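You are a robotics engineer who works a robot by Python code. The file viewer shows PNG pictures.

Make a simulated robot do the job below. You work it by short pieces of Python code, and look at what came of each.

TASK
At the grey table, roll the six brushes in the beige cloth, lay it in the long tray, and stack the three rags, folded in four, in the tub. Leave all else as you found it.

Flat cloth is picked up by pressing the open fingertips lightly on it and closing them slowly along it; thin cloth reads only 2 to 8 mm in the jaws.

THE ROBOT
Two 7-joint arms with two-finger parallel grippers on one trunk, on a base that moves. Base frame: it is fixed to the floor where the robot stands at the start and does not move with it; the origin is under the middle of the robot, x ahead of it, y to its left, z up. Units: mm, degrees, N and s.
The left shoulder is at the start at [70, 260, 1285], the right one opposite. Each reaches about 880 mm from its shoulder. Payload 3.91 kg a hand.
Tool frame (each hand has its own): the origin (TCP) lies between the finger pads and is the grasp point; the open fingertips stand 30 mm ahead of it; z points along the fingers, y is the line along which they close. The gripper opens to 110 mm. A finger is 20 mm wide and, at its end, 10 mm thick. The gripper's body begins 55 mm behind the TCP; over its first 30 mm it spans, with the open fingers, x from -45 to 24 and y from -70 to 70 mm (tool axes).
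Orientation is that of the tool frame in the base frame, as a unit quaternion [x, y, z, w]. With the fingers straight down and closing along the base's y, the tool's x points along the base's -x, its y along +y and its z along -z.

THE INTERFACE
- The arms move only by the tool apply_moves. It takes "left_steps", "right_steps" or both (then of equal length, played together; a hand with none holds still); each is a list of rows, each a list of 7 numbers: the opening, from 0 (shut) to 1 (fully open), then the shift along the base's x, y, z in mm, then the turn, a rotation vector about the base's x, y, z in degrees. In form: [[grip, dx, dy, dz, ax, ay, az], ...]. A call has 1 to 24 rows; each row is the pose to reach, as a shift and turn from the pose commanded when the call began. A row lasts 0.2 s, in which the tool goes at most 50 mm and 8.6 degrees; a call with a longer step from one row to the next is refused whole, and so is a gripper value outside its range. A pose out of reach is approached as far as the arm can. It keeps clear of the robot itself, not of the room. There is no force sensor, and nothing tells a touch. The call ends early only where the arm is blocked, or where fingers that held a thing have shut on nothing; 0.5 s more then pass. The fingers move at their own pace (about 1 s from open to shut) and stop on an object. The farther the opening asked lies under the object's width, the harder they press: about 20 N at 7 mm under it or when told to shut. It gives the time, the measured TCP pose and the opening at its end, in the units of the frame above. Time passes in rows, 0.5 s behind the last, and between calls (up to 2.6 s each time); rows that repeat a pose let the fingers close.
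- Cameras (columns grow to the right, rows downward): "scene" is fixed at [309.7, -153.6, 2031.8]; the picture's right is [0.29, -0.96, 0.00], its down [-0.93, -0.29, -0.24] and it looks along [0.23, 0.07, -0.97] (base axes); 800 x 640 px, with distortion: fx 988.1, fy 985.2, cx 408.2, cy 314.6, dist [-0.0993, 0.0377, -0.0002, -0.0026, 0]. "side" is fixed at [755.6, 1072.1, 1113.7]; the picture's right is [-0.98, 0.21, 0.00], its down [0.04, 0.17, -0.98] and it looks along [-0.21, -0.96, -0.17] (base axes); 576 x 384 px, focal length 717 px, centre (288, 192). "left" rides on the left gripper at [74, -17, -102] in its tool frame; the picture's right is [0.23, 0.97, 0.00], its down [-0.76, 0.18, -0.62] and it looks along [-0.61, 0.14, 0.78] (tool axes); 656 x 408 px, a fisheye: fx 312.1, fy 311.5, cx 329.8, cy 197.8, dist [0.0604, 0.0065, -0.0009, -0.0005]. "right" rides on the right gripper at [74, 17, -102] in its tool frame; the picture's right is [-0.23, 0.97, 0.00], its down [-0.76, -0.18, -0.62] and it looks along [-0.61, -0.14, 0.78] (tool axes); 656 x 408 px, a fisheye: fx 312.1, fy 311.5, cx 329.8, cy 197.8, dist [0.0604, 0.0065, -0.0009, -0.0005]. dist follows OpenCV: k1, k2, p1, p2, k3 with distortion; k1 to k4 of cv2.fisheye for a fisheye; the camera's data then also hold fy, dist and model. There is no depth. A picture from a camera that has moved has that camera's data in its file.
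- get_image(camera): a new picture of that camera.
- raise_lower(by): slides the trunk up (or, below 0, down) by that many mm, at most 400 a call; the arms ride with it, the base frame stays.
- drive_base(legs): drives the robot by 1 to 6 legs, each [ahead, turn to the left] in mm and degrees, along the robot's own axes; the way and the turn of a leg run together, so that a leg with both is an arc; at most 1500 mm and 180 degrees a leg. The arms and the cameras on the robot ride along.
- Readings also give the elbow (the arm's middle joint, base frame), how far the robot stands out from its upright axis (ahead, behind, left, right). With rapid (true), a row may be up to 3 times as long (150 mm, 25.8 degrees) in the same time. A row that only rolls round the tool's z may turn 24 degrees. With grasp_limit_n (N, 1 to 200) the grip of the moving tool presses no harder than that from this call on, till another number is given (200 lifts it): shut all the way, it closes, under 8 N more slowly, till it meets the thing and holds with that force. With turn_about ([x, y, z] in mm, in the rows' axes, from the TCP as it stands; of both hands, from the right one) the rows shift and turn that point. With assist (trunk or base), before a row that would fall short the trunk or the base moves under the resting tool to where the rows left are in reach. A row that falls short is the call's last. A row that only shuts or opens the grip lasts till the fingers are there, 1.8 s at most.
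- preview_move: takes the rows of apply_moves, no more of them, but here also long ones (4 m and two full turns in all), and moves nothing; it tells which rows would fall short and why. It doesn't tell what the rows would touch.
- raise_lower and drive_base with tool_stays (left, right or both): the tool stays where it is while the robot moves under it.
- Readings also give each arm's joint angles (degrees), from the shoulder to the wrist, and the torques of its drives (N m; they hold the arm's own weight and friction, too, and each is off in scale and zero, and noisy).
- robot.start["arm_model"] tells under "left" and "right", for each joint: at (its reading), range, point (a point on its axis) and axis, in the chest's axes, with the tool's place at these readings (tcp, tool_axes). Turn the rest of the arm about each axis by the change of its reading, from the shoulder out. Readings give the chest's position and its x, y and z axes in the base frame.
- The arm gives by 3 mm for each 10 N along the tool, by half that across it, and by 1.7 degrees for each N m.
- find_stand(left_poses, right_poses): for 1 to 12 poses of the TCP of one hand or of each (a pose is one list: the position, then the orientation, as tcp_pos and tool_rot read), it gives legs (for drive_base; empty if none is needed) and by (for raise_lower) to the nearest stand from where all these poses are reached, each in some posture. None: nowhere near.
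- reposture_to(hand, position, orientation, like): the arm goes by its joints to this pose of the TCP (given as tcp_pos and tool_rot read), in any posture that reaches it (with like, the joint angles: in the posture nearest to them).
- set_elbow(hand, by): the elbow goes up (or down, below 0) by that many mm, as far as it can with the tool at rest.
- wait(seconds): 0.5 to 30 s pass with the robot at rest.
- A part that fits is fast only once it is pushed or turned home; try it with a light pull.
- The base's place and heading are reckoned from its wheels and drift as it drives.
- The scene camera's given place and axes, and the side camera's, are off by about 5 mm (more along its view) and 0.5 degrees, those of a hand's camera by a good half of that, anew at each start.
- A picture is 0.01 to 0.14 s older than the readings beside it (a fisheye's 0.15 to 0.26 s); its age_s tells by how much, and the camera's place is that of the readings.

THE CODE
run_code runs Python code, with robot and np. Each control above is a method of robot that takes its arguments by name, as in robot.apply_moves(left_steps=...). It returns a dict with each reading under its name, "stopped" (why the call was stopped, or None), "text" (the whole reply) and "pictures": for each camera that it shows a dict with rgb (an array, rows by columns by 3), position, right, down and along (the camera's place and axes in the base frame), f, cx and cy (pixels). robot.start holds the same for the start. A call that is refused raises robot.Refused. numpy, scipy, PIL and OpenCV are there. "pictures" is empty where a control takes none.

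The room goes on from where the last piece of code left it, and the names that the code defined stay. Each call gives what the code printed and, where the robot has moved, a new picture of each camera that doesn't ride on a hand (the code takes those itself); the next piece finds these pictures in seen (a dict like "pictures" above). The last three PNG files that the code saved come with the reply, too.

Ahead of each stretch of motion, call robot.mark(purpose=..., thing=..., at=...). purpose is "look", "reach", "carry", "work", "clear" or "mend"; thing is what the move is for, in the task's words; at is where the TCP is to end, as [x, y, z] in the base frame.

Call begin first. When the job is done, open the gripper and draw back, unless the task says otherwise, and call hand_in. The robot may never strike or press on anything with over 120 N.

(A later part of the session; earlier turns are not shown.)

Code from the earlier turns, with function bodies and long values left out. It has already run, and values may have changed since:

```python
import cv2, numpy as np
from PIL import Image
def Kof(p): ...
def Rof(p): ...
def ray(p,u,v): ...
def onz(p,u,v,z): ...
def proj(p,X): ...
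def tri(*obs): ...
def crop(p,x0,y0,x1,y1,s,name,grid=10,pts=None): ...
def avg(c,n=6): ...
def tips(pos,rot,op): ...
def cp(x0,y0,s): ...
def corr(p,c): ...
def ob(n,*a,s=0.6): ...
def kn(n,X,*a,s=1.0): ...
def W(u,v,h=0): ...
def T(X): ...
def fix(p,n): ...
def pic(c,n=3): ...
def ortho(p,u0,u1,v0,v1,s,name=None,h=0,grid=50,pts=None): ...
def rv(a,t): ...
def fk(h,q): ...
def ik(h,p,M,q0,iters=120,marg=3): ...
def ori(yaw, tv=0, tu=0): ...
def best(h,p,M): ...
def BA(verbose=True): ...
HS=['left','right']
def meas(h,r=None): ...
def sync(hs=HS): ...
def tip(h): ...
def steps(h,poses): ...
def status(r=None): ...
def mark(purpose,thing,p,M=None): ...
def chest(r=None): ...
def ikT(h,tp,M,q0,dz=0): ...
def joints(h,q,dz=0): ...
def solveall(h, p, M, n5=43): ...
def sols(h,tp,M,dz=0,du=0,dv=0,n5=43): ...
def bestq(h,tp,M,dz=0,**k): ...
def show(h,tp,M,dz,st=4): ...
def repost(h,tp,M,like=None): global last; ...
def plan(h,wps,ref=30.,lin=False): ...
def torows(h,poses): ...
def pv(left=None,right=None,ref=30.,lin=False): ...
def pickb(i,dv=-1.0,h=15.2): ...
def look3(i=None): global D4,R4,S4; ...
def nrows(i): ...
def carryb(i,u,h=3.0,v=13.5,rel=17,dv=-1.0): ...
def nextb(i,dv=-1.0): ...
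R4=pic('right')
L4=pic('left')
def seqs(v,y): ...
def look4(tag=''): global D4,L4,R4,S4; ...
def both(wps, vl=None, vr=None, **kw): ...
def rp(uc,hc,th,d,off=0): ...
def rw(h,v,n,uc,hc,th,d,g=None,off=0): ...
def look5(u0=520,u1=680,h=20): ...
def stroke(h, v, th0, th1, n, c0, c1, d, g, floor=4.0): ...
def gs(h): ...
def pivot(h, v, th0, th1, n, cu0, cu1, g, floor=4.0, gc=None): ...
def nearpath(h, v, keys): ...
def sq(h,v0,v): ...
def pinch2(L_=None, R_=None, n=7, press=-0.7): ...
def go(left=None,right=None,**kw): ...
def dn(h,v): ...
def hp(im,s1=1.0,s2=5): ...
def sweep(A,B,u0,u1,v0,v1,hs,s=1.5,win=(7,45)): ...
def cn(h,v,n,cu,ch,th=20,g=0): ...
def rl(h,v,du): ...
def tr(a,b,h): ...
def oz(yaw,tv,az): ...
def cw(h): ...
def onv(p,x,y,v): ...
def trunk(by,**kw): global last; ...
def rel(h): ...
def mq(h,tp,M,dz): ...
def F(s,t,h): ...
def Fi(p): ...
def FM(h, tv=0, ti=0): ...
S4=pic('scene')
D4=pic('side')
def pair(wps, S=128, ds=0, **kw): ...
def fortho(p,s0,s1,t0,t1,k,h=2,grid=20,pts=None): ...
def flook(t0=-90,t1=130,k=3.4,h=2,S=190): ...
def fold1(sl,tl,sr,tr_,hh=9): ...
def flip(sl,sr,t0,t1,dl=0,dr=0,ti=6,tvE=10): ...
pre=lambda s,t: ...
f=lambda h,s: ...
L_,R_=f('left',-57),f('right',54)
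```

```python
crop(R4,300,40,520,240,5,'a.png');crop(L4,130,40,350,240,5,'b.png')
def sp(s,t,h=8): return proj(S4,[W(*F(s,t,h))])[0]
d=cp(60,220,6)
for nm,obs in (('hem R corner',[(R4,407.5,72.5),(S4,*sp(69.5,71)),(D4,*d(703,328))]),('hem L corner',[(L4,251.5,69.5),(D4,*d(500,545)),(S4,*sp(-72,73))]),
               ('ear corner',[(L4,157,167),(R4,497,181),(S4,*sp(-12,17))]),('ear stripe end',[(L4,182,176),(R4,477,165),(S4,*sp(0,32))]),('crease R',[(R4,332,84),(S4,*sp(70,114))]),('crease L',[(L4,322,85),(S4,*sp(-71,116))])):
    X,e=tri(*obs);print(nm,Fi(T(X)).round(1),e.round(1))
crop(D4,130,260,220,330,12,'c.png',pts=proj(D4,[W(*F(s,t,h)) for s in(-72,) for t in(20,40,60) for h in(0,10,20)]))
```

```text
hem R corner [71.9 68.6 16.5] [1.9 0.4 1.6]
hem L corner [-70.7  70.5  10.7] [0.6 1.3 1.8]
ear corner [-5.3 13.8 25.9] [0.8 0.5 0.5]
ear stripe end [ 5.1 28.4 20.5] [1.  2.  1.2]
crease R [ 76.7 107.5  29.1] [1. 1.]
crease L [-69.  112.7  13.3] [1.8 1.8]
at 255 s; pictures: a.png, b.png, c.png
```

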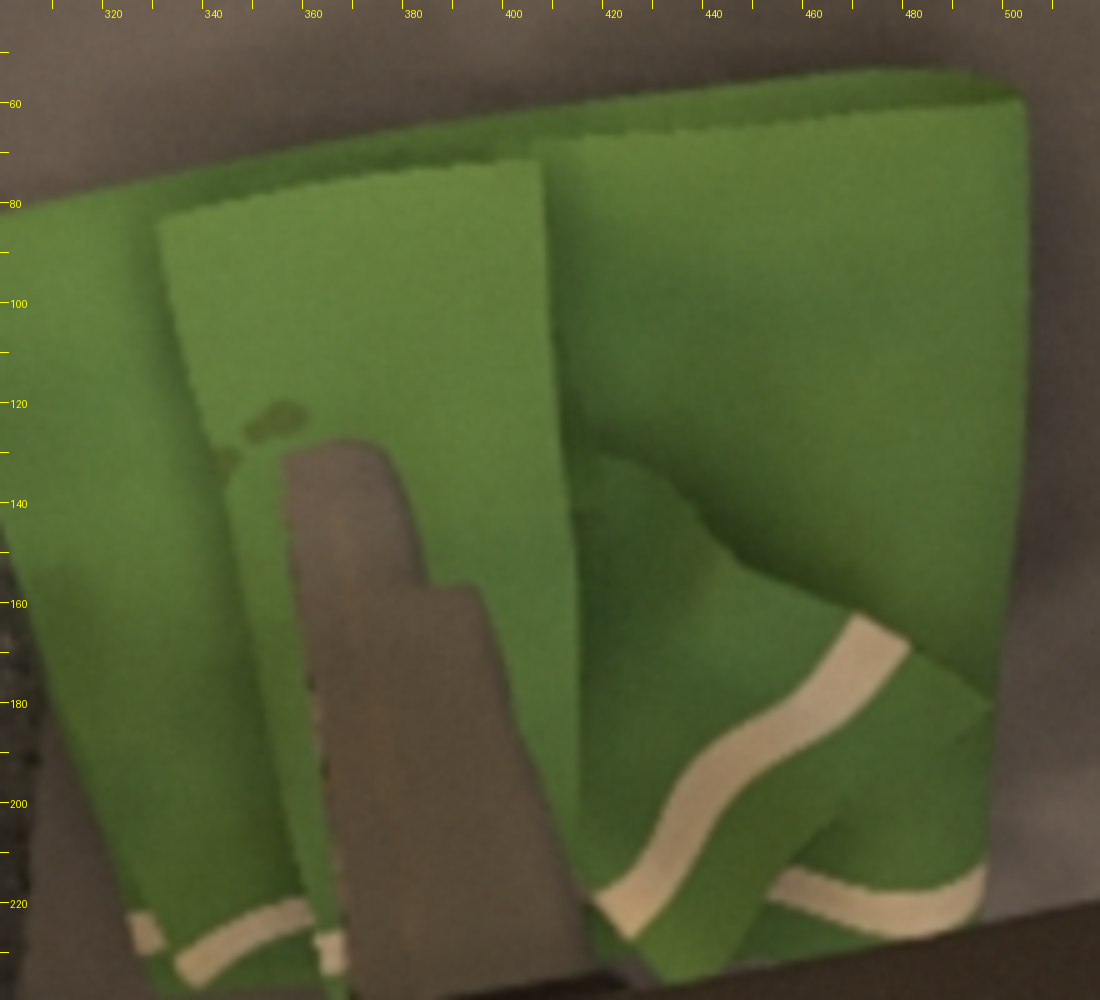

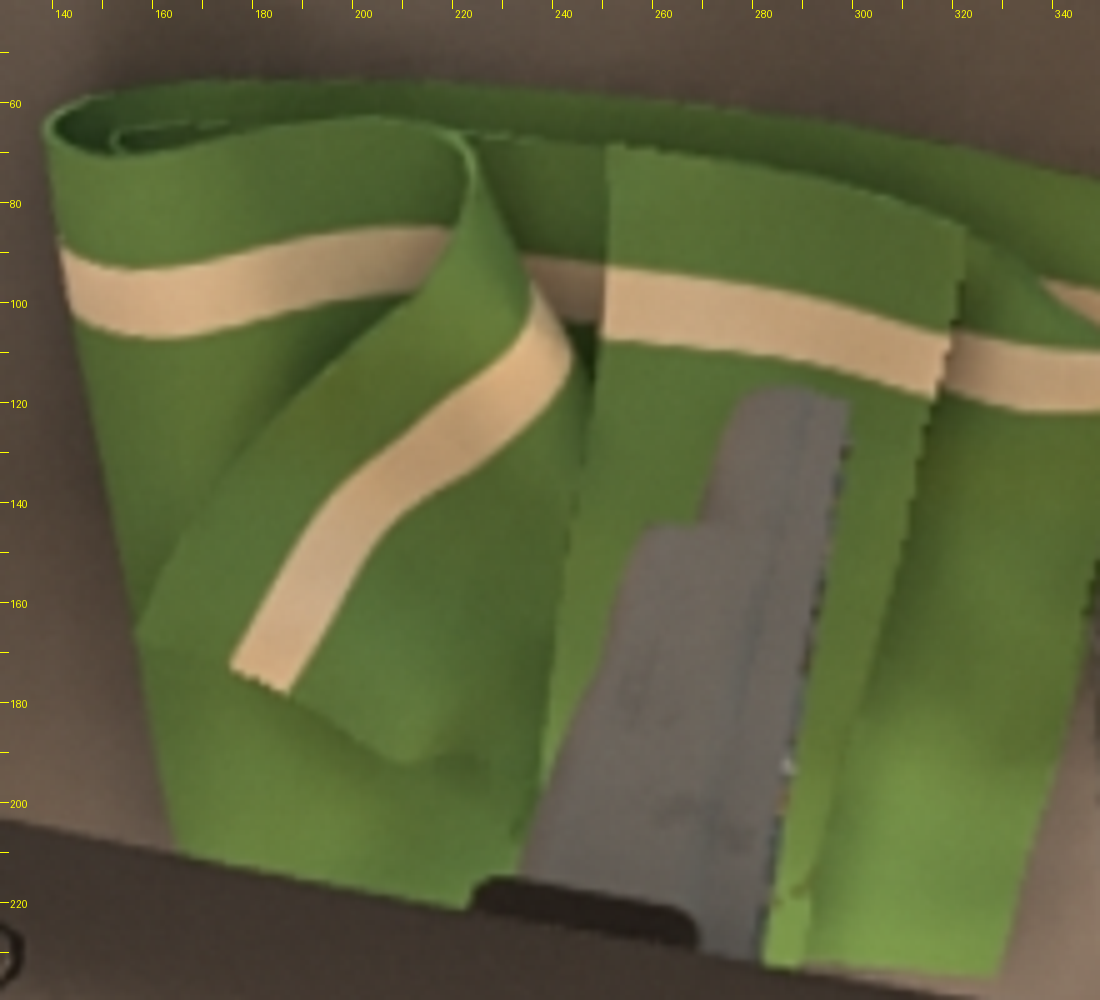

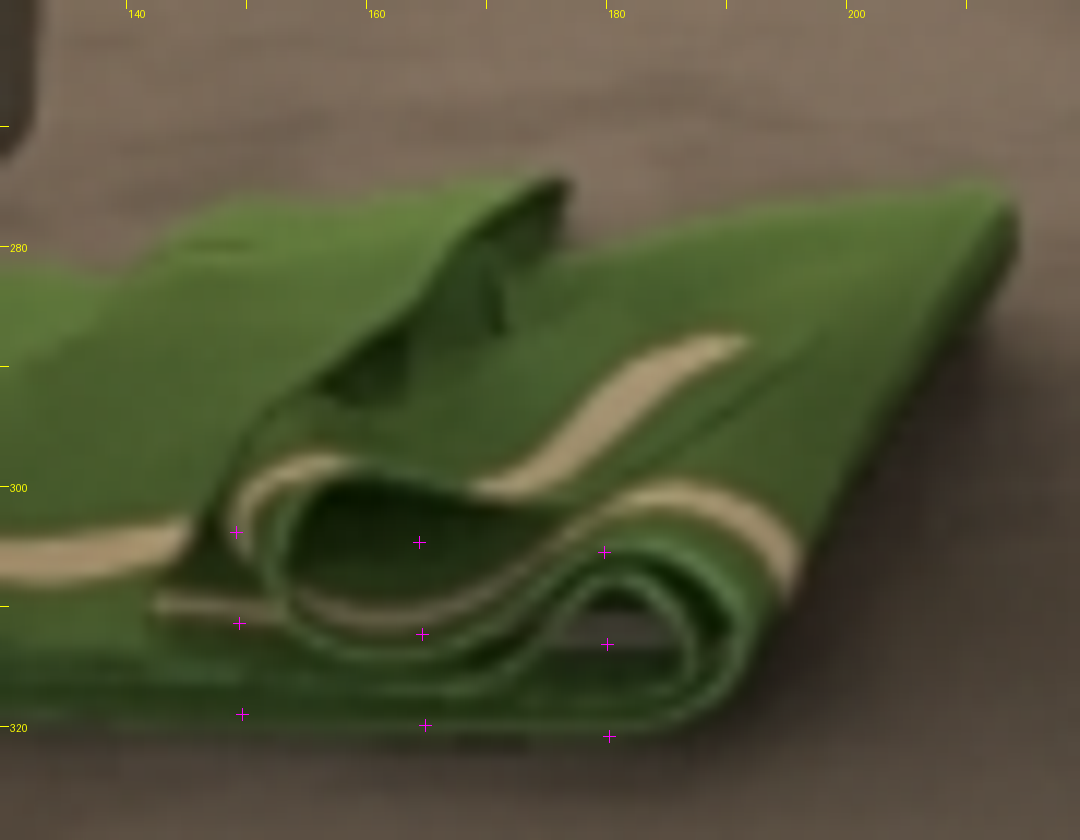

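```python
def pl(h,n,s,t,z,th=40,g=56,ti=0):
    # (t,z): the lower finger's outer tip corner
    a=np.radians(th);w=g/2+10;return (n,F(s,t+w*np.cos(a),z+w*np.sin(a)),FM(h,th,ti),g)
mark('mend','the green rag',F(50,170,35),FM('right',40))
R_=[pl('right',7,51,34,36),pl('right',2,51,53,10),pl('right',2,51,64,7),pl('right',2,51,79,7.5),pl('right',2,51,84,24),pl('right',1,51,97,34),pl('right',1,51,114,32),pl('right',1,51,128,21),pl('right',1,51,140,11),pl('right',2,51,160,9),pl('right',3,60,160,50)]
L_=[pl('left',7,-85,0,62,40,56,6)]
if pv(left=L_,right=R_):
    go(left=L_,right=R_[:4])
    look4();crop(D4,60,220,260,350,6,'c.png');crop(R4,200,20,500,260,4,'a.png')
```

```text
left 24 rows; max step 15.5 mm 4.9 deg
right 24 rows; max step 21.0 mm 4.9 deg
every row is in reach
left tip [744.5  54.9  87.9] err [0.6 1.6 1.5] rot err 0.4 open 56.6 q [  77.   28. -118.  106.  -17.  -36.   18.] elbow [607. 407. 423.]
right tip [ 733.9 -102.1   31.5] err [ 0.6  1.4 -0.4] rot err 0.3 open 56.6 q [  78.  -14. -135.   81.  -77.  -33.  141.] elbow [ 621. -154.  421.]
t 258.1 chest z 1321.2 stopped None
at 258 s; pictures: scene, side, b.png, c.png, a.png
```

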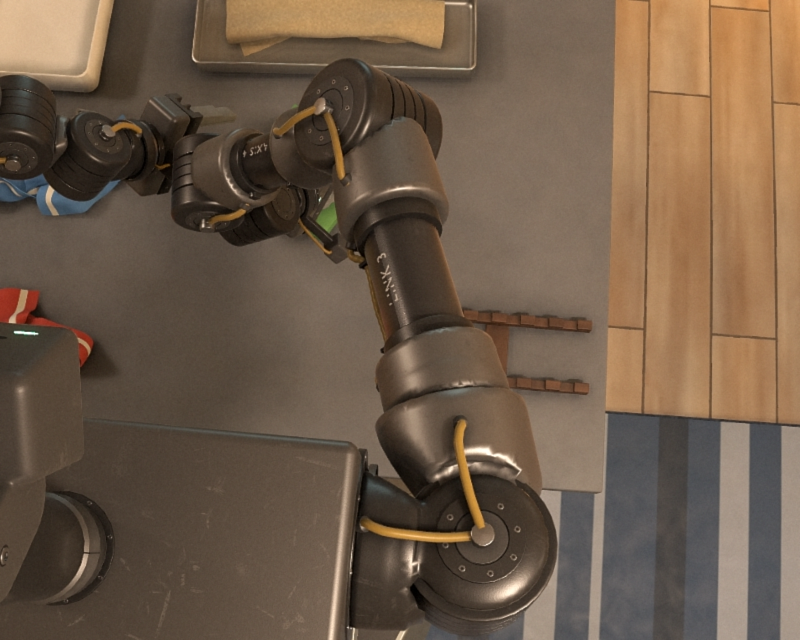

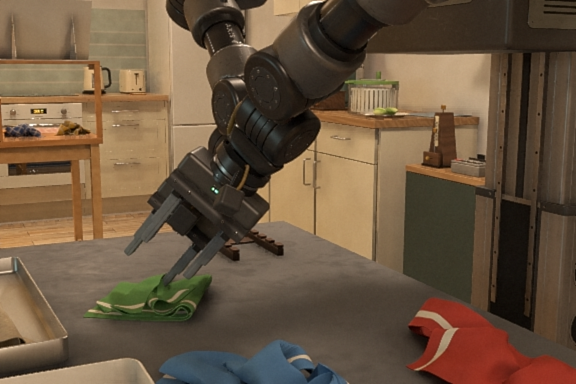

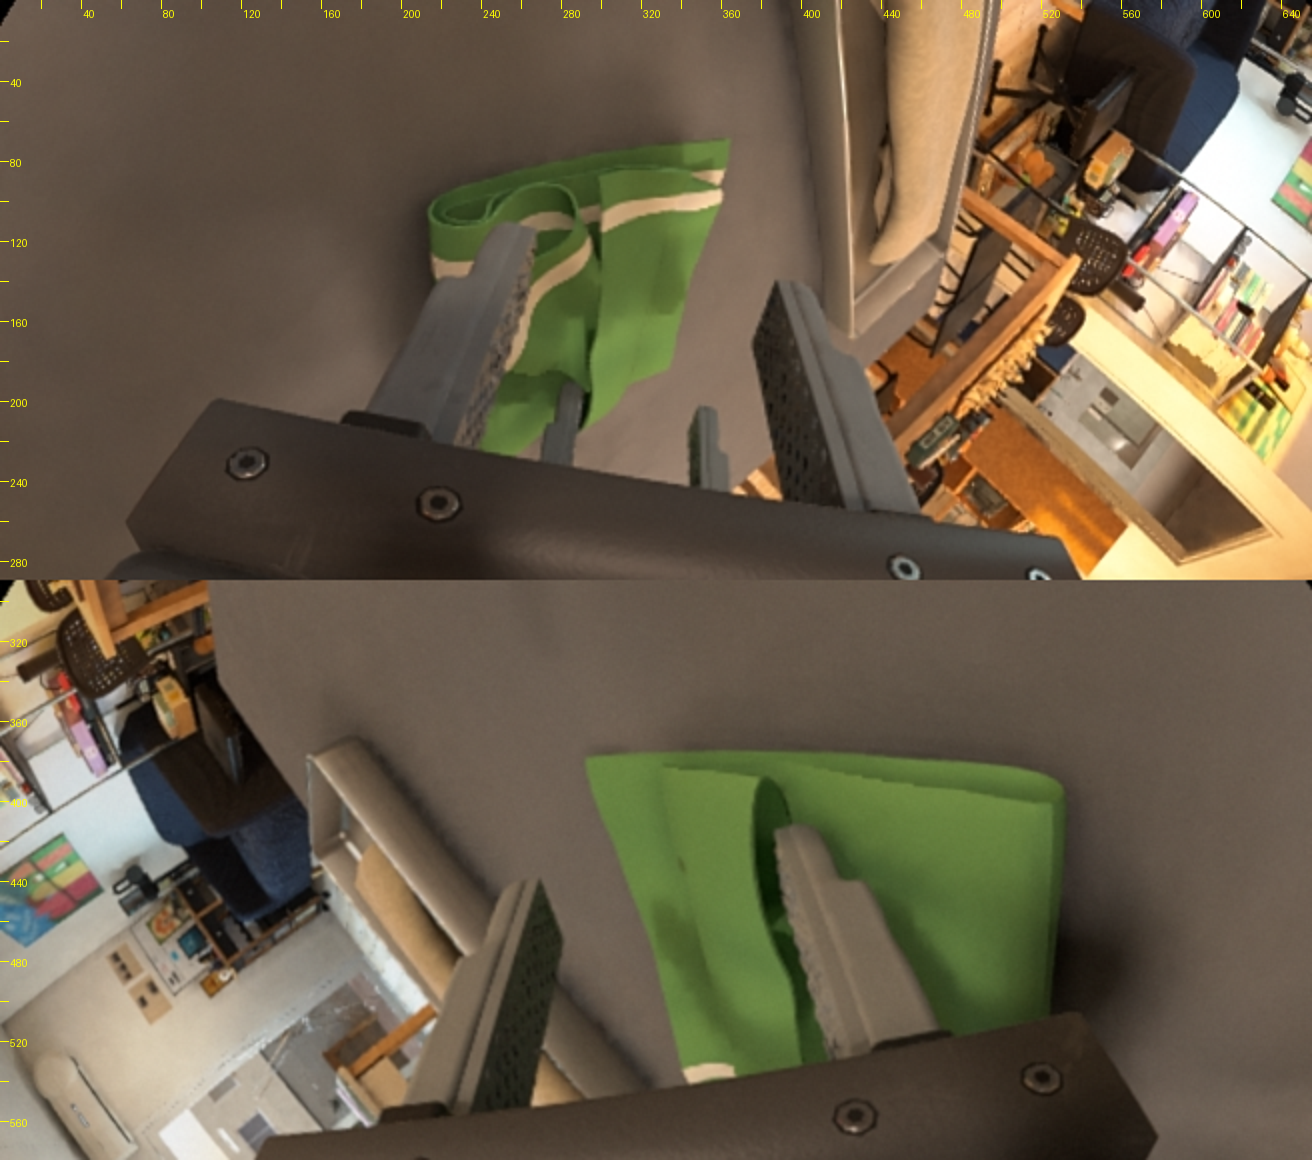

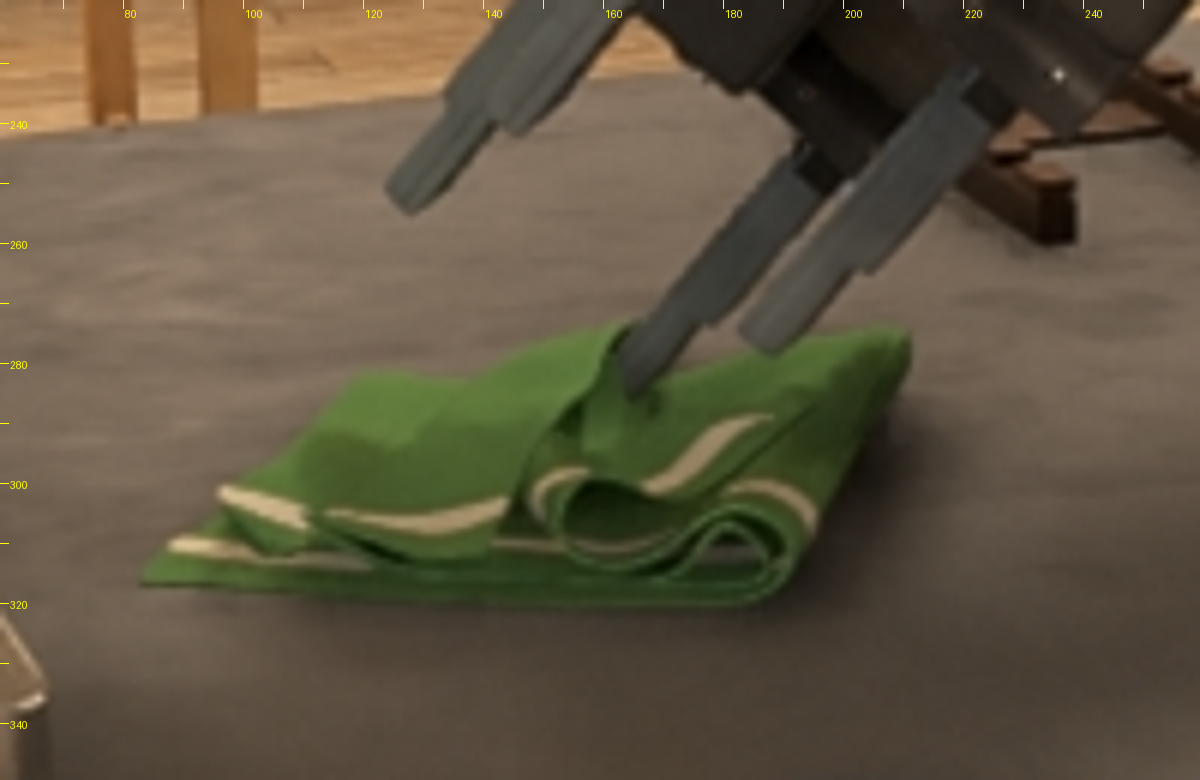

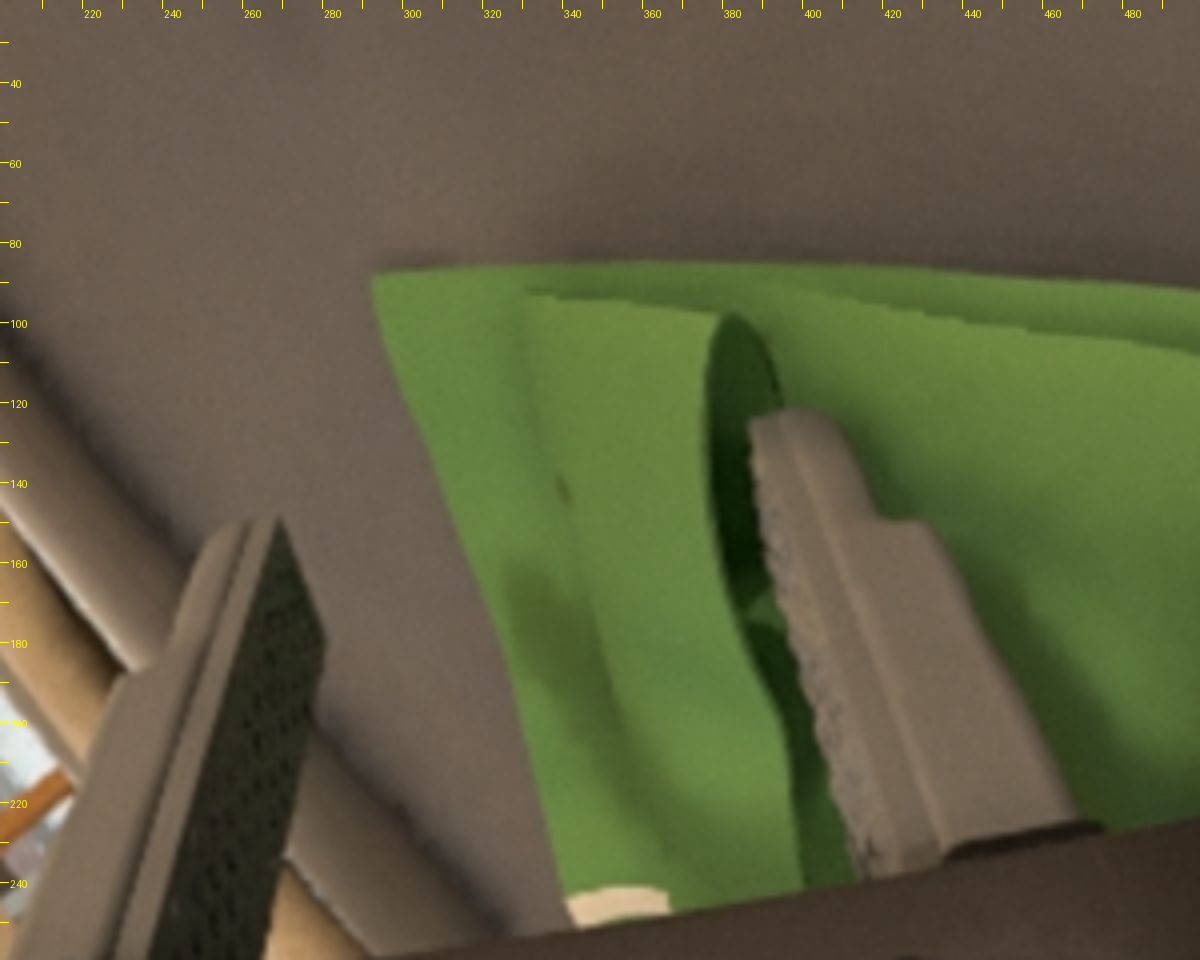

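```python
R_=[pl('right',2,51,88,13),pl('right',2,51,94,27),pl('right',1,51,105,35),pl('right',1,51,120,33),pl('right',1,51,134,22),pl('right',1,51,146,12),pl('right',2,51,165,10),pl('right',3,75,160,55)]
if pv(right=R_):
    go(right=R_)
    look4();crop(D4,40,220,240,350,6,'c.png');flook(-30,190,3,h=8,S=130)
```

```text
right 13 rows; max step 25.7 mm 0.0 deg
every row is in reach
left tip [744.6  55.2  88. ] err [0.8 1.9 1.6] rot err 0.4 open 56.6 q [  77.   28. -118.  106.  -17.  -36.   18.] elbow [607. 407. 423.]
right tip [ 787.6 -167.8   78.8] err [ 0.6  1.  -0.6] rot err 0.2 open 56.6 q [  86.   -2. -132.   87.  -73.  -34.  132.] elbow [ 646. -227.  469.]
t 261.9 chest z 1321.1 stopped None
at 262 s; pictures: scene, side, b.png, c.png, a.png
```

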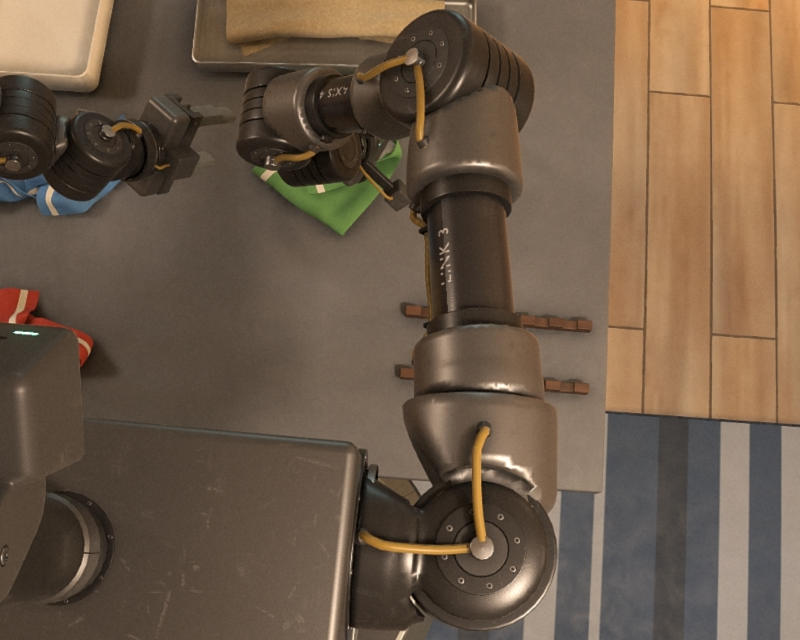

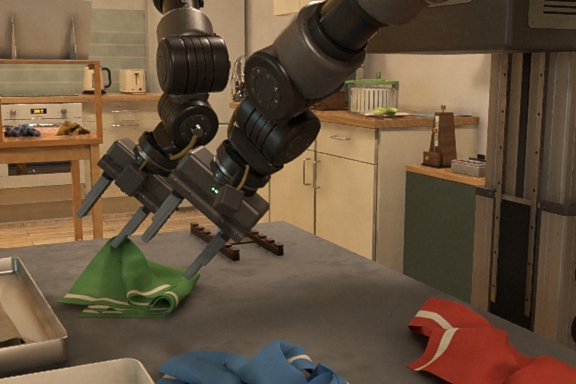

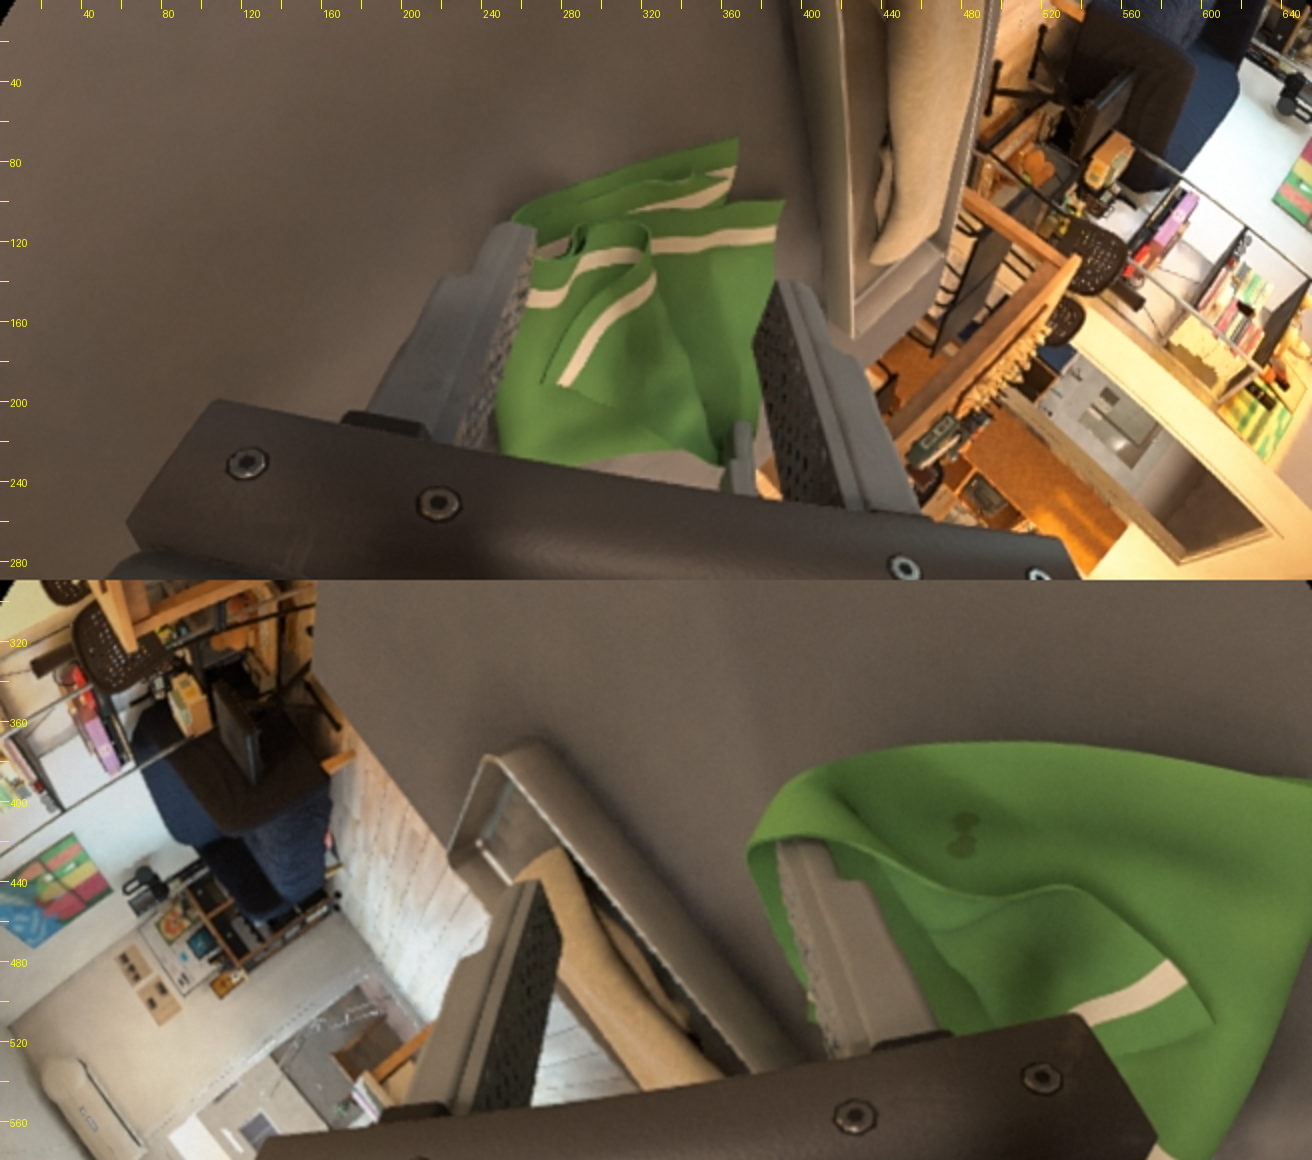

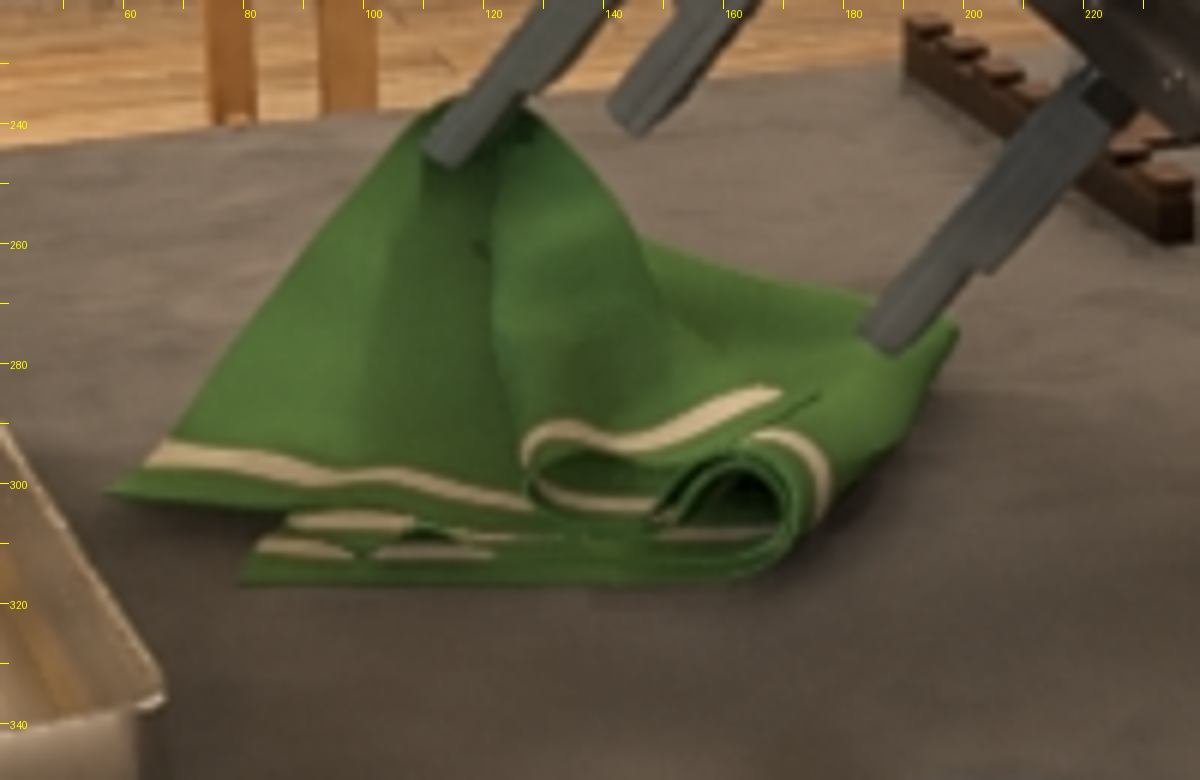

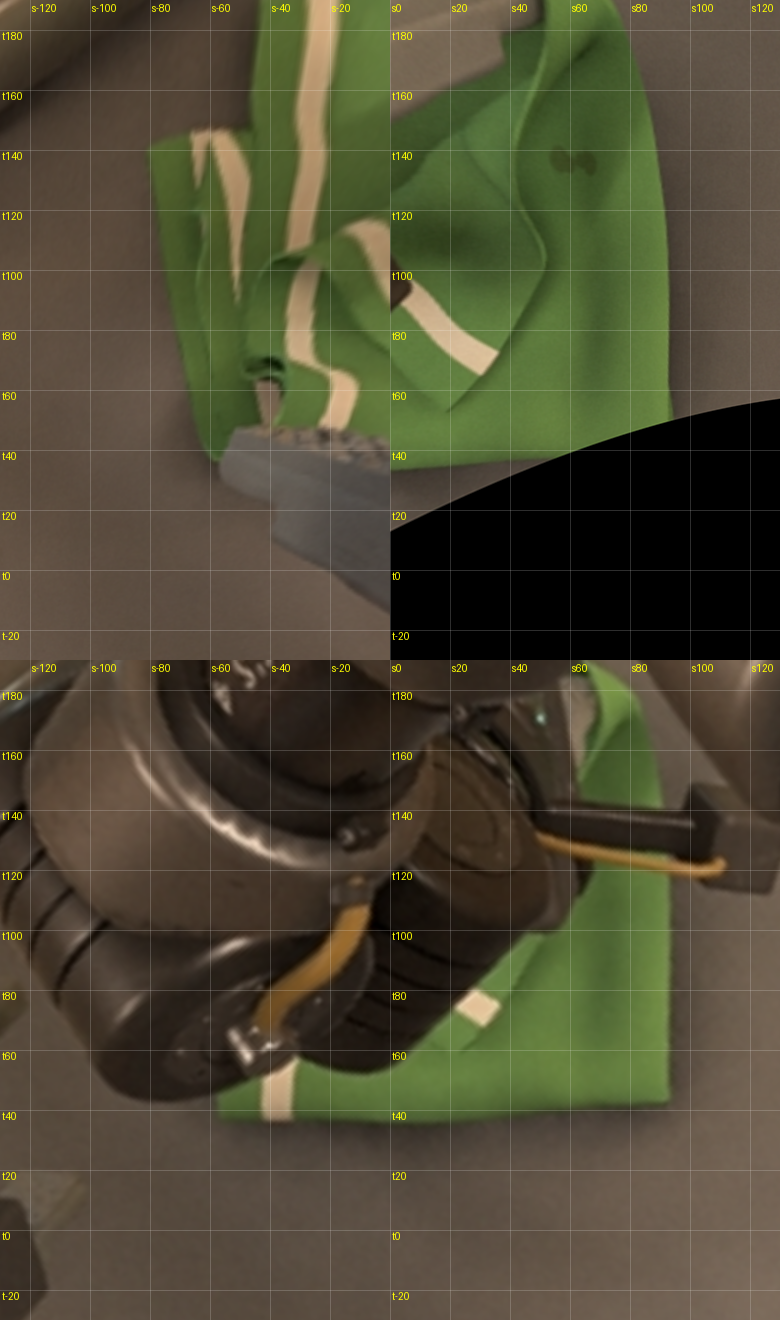

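```python
mark('mend','the green rag',F(0,175,80),FM('right',0))
R_=[pl('right',3,58,165,30,28,50),pl('right',3,42,162,30,8,40),(3,F(30,176,75),FM('right',0),32)]
if pv(right=R_):
    go(right=R_)
    look4();crop(D4,40,220,240,350,6,'c.png');flook(-10,220,3,h=8,S=130)
```

```text
right 9 rows; max step 21.5 mm 6.7 deg
every row is in reach
left tip [744.5  55.1  88. ] err [0.7 1.8 1.6] rot err 0.4 open 56.6 q [  77.   28. -118.  106.  -17.  -36.   19.] elbow [607. 407. 422.]
right tip [ 801.9 -123.7   74.9] err [ 0.6  0.5 -0.1] rot err 0.4 open 31.2 q [  85.    5. -118.   61.  -63.    9.   94.] elbow [ 648. -271.  467.]
t 264.4 chest z 1319.5 stopped None
at 264 s; pictures: scene, side, b.png, c.png, a.png
```

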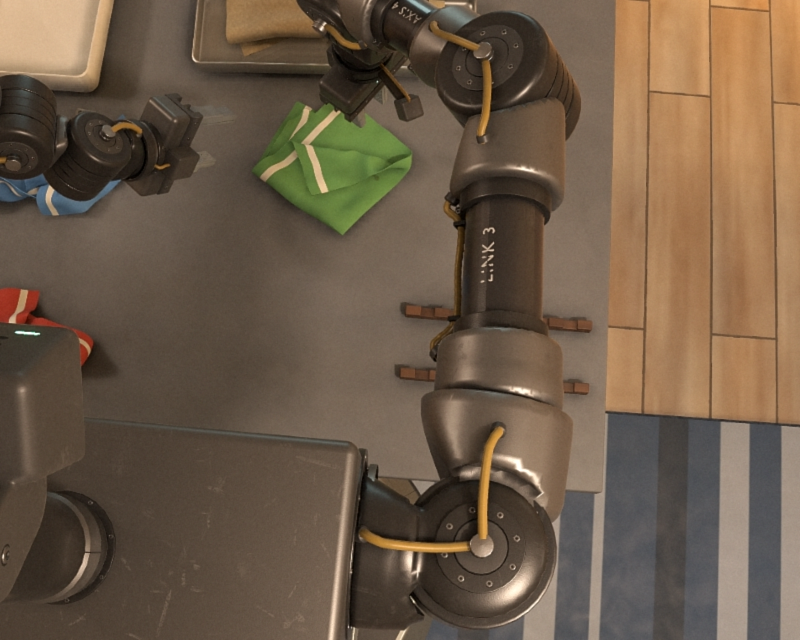

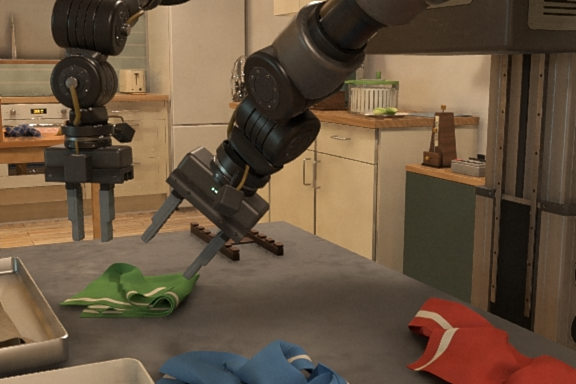

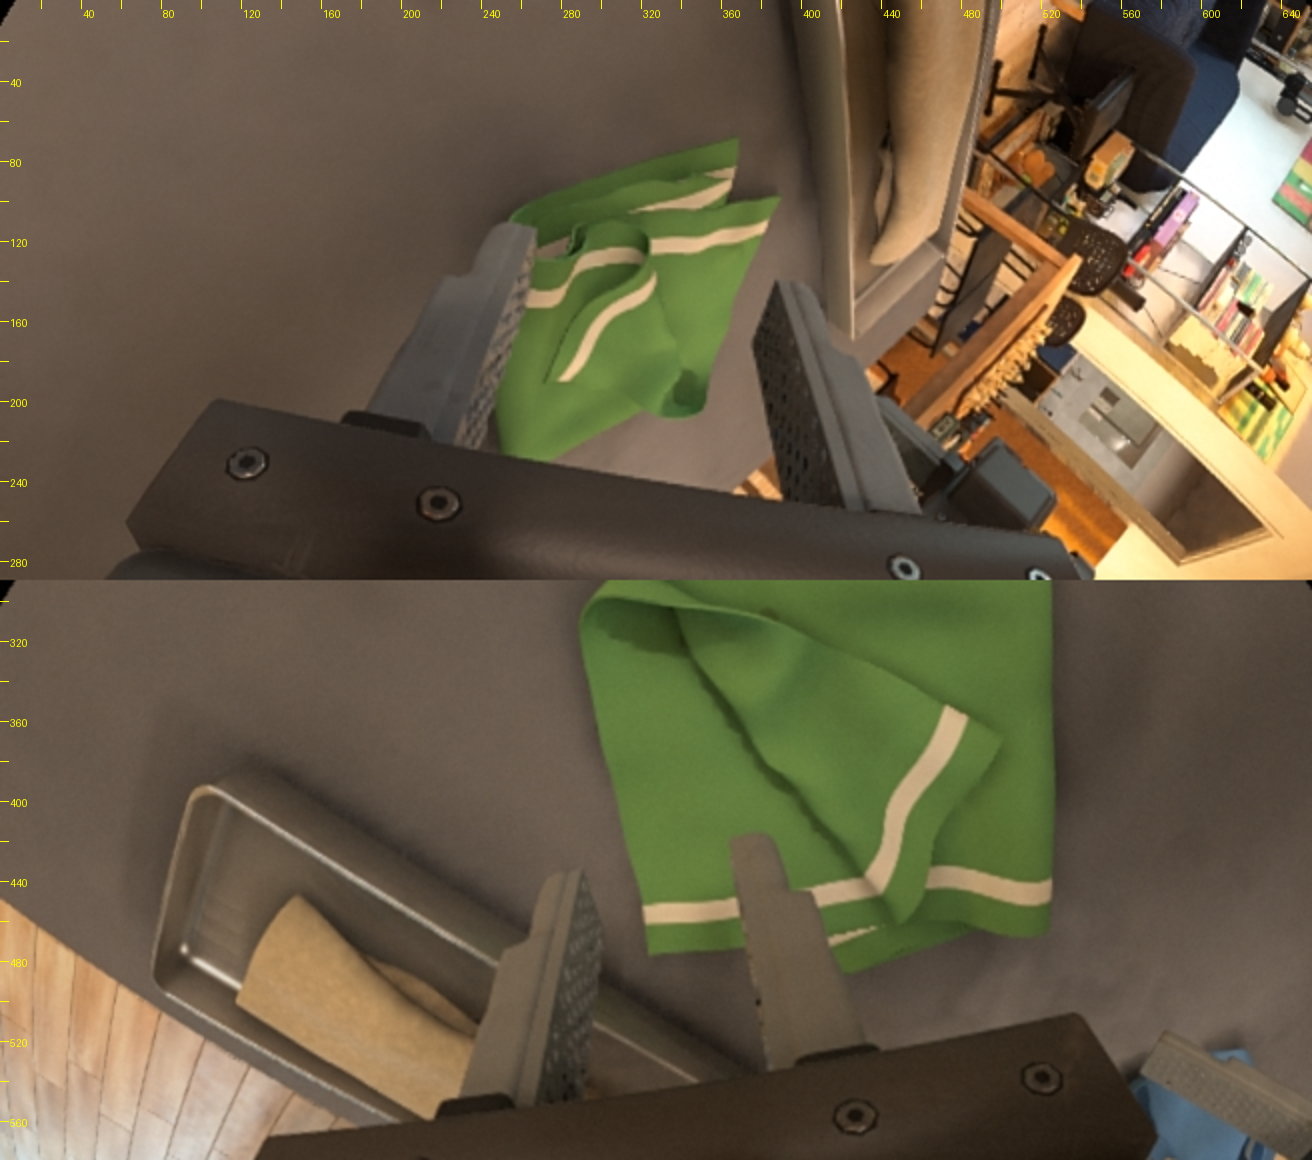

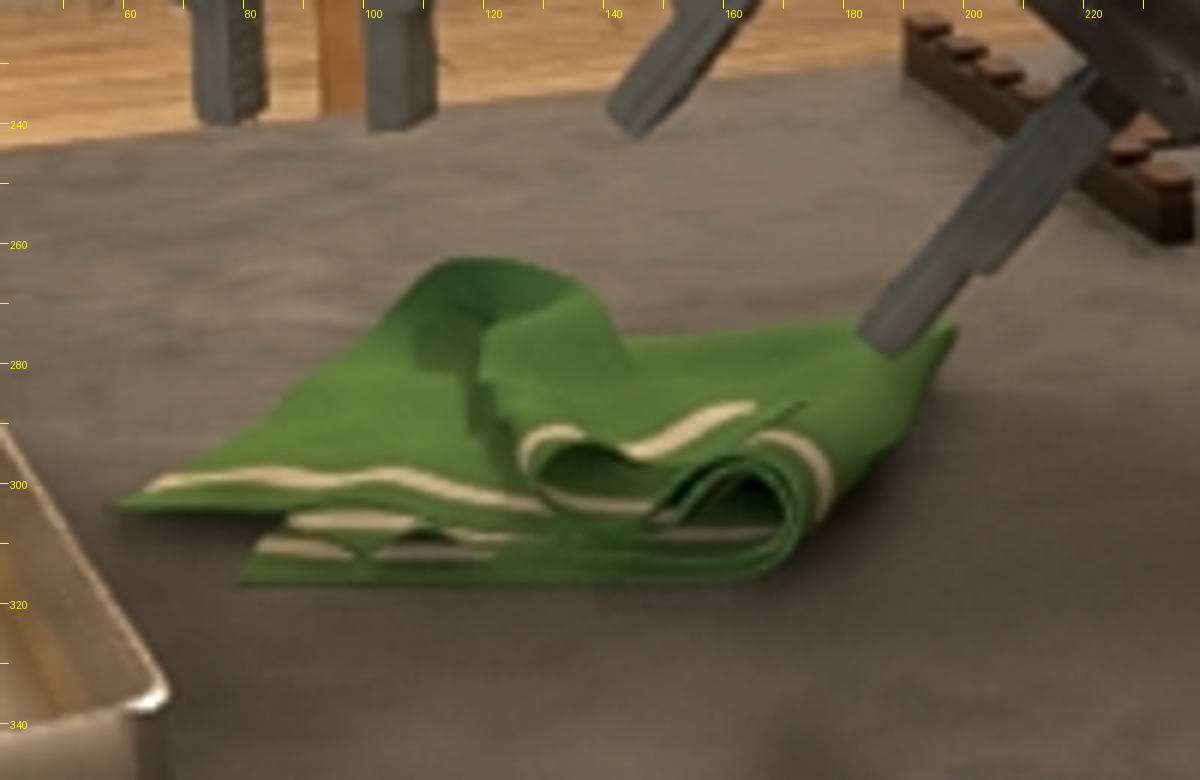

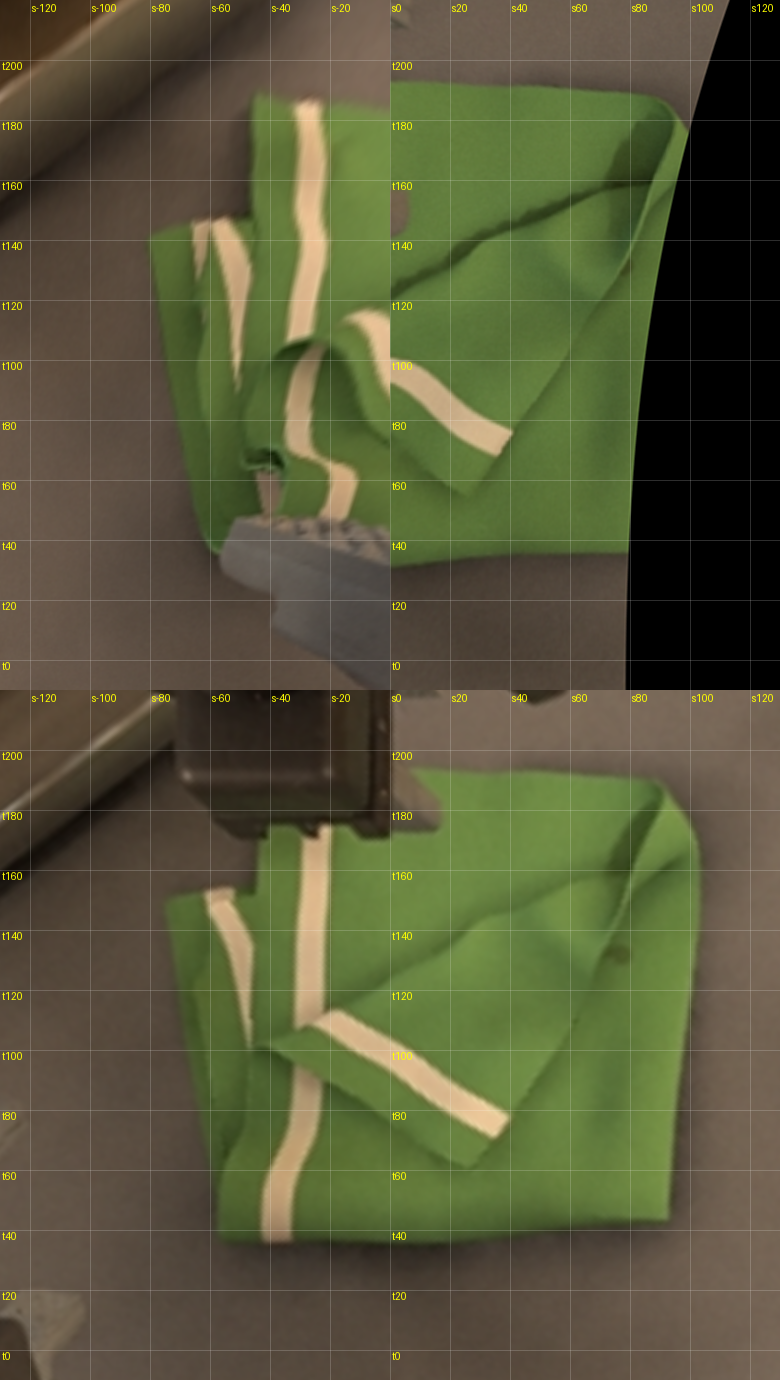

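```python
pE=F(14.3,81.7,0);pD=F(-31,171,0);print(pE,pD)
MD=FM('right',-4.5)@rv([0,0,1],np.pi)
mark('mend','the green rag',pE,ori(-68))
y=lambda a:ori(a)
R_=[(7,[825,-110,80],ori(115),32),(7,[838,-88,70],ori(175),32),(8,[pD[0],pD[1],40],MD,32)]
L_=[(8,[700,50,95],ori(-95,12),40),(9,[712,-30,75],ori(-72),36),(5,[pE[0]-6,pE[1],50],ori(-68),36)]
if pv(left=L_,right=R_):
    go(left=L_,right=R_)
    look4();Image.fromarray(np.hstack([fortho(L4,-50,90,30,150,5,h=18),fortho(R4,-90,30,110,230,5,h=4)])).save('a.png');crop(D4,40,180,240,350,6,'c.png')
```

```text
[np.float64(731.9237039022697), np.float64(-58.37906426007159), 0] [np.float64(831.2881976586598), np.float64(-70.75958850326589), 0]
left 22 rows; max step 12.2 mm 5.4 deg
right 22 rows; max step 5.5 mm 8.6 deg
left hand would fall short: row 19, 20 (row 19: the arm would meet the other arm; short by 8.0 mm and 1.0 degrees; the last pose is in reach with the trunk moved by 50.0 mm; with assist the robot looks for a place from which the rows are in reach)
right hand would fall short: row 19 (row 19: the arm would meet the other arm; short by 4.0 mm and 7.0 degrees; another posture of the arm reaches the last pose; with assist the robot looks for a place from which the rows are in reach)
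at 264 s; pictures: scene, side
```

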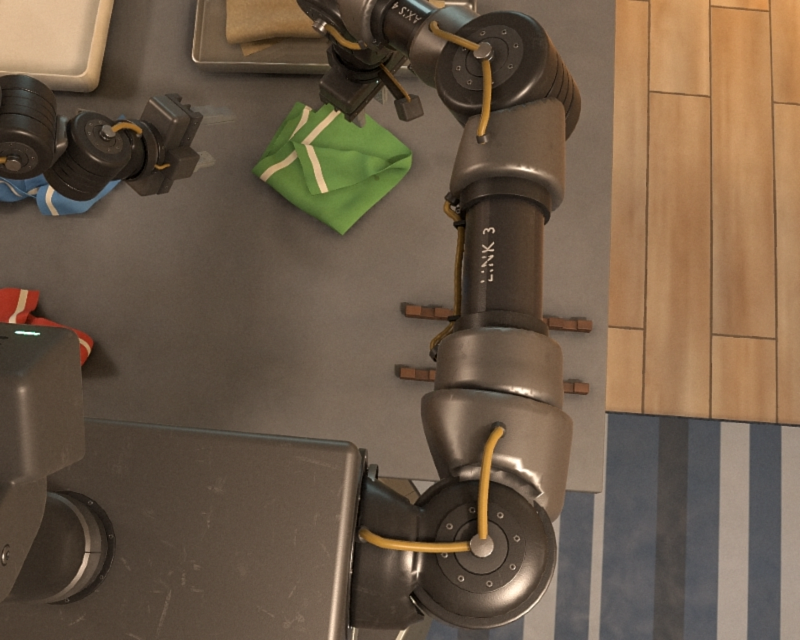

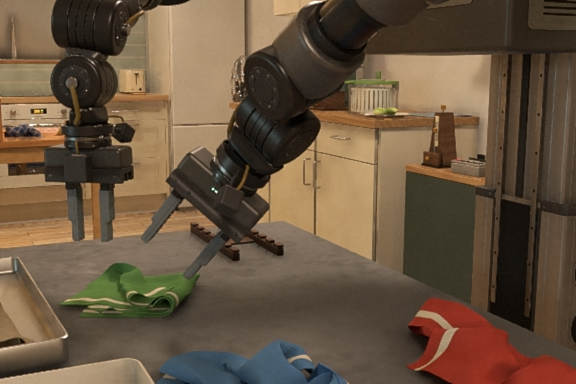

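```python
R_=[(7,[835,-170,80],ori(113),32),(9,[845,-175,75],ori(187),32)]
L_=[(7,[700,50,95],ori(-95,12),40),(5,[715,-25,75],ori(-74),36),(4,[pE[0]-3,pE[1],48],ori(-68),36)]
if pv(left=L_,right=R_):
    go(left=L_,right=R_)
    look4();Image.fromarray(np.hstack([fortho(L4,-50,90,30,150,5,h=18),fortho(S4,-50,90,30,150,5,h=18)])).save('a.png');crop(D4,40,180,240,350,6,'c.png')
```

```text
left 16 rows; max step 20.5 mm 6.1 deg
right 16 rows; max step 11.2 mm 8.2 deg
every row is in reach
left tip [729.6 -56.   49.4] err [0.6 2.4 1.4] rot err 0.3 open 37.4 q [  77.  -14. -110.   52.  -69.   -0.   90.] elbow [620. 134. 423.]
right tip [ 845.1 -174.3   74.3] err [ 0.1  0.7 -0.7] rot err 0.3 open 31.2 q [  86.    4. -127.   49.  -58.   20.  -45.] elbow [ 648. -268.  468.]
t 268.3 chest z 1320.4 stopped None
at 268 s; pictures: scene, side, b.png, a.png, c.png
```

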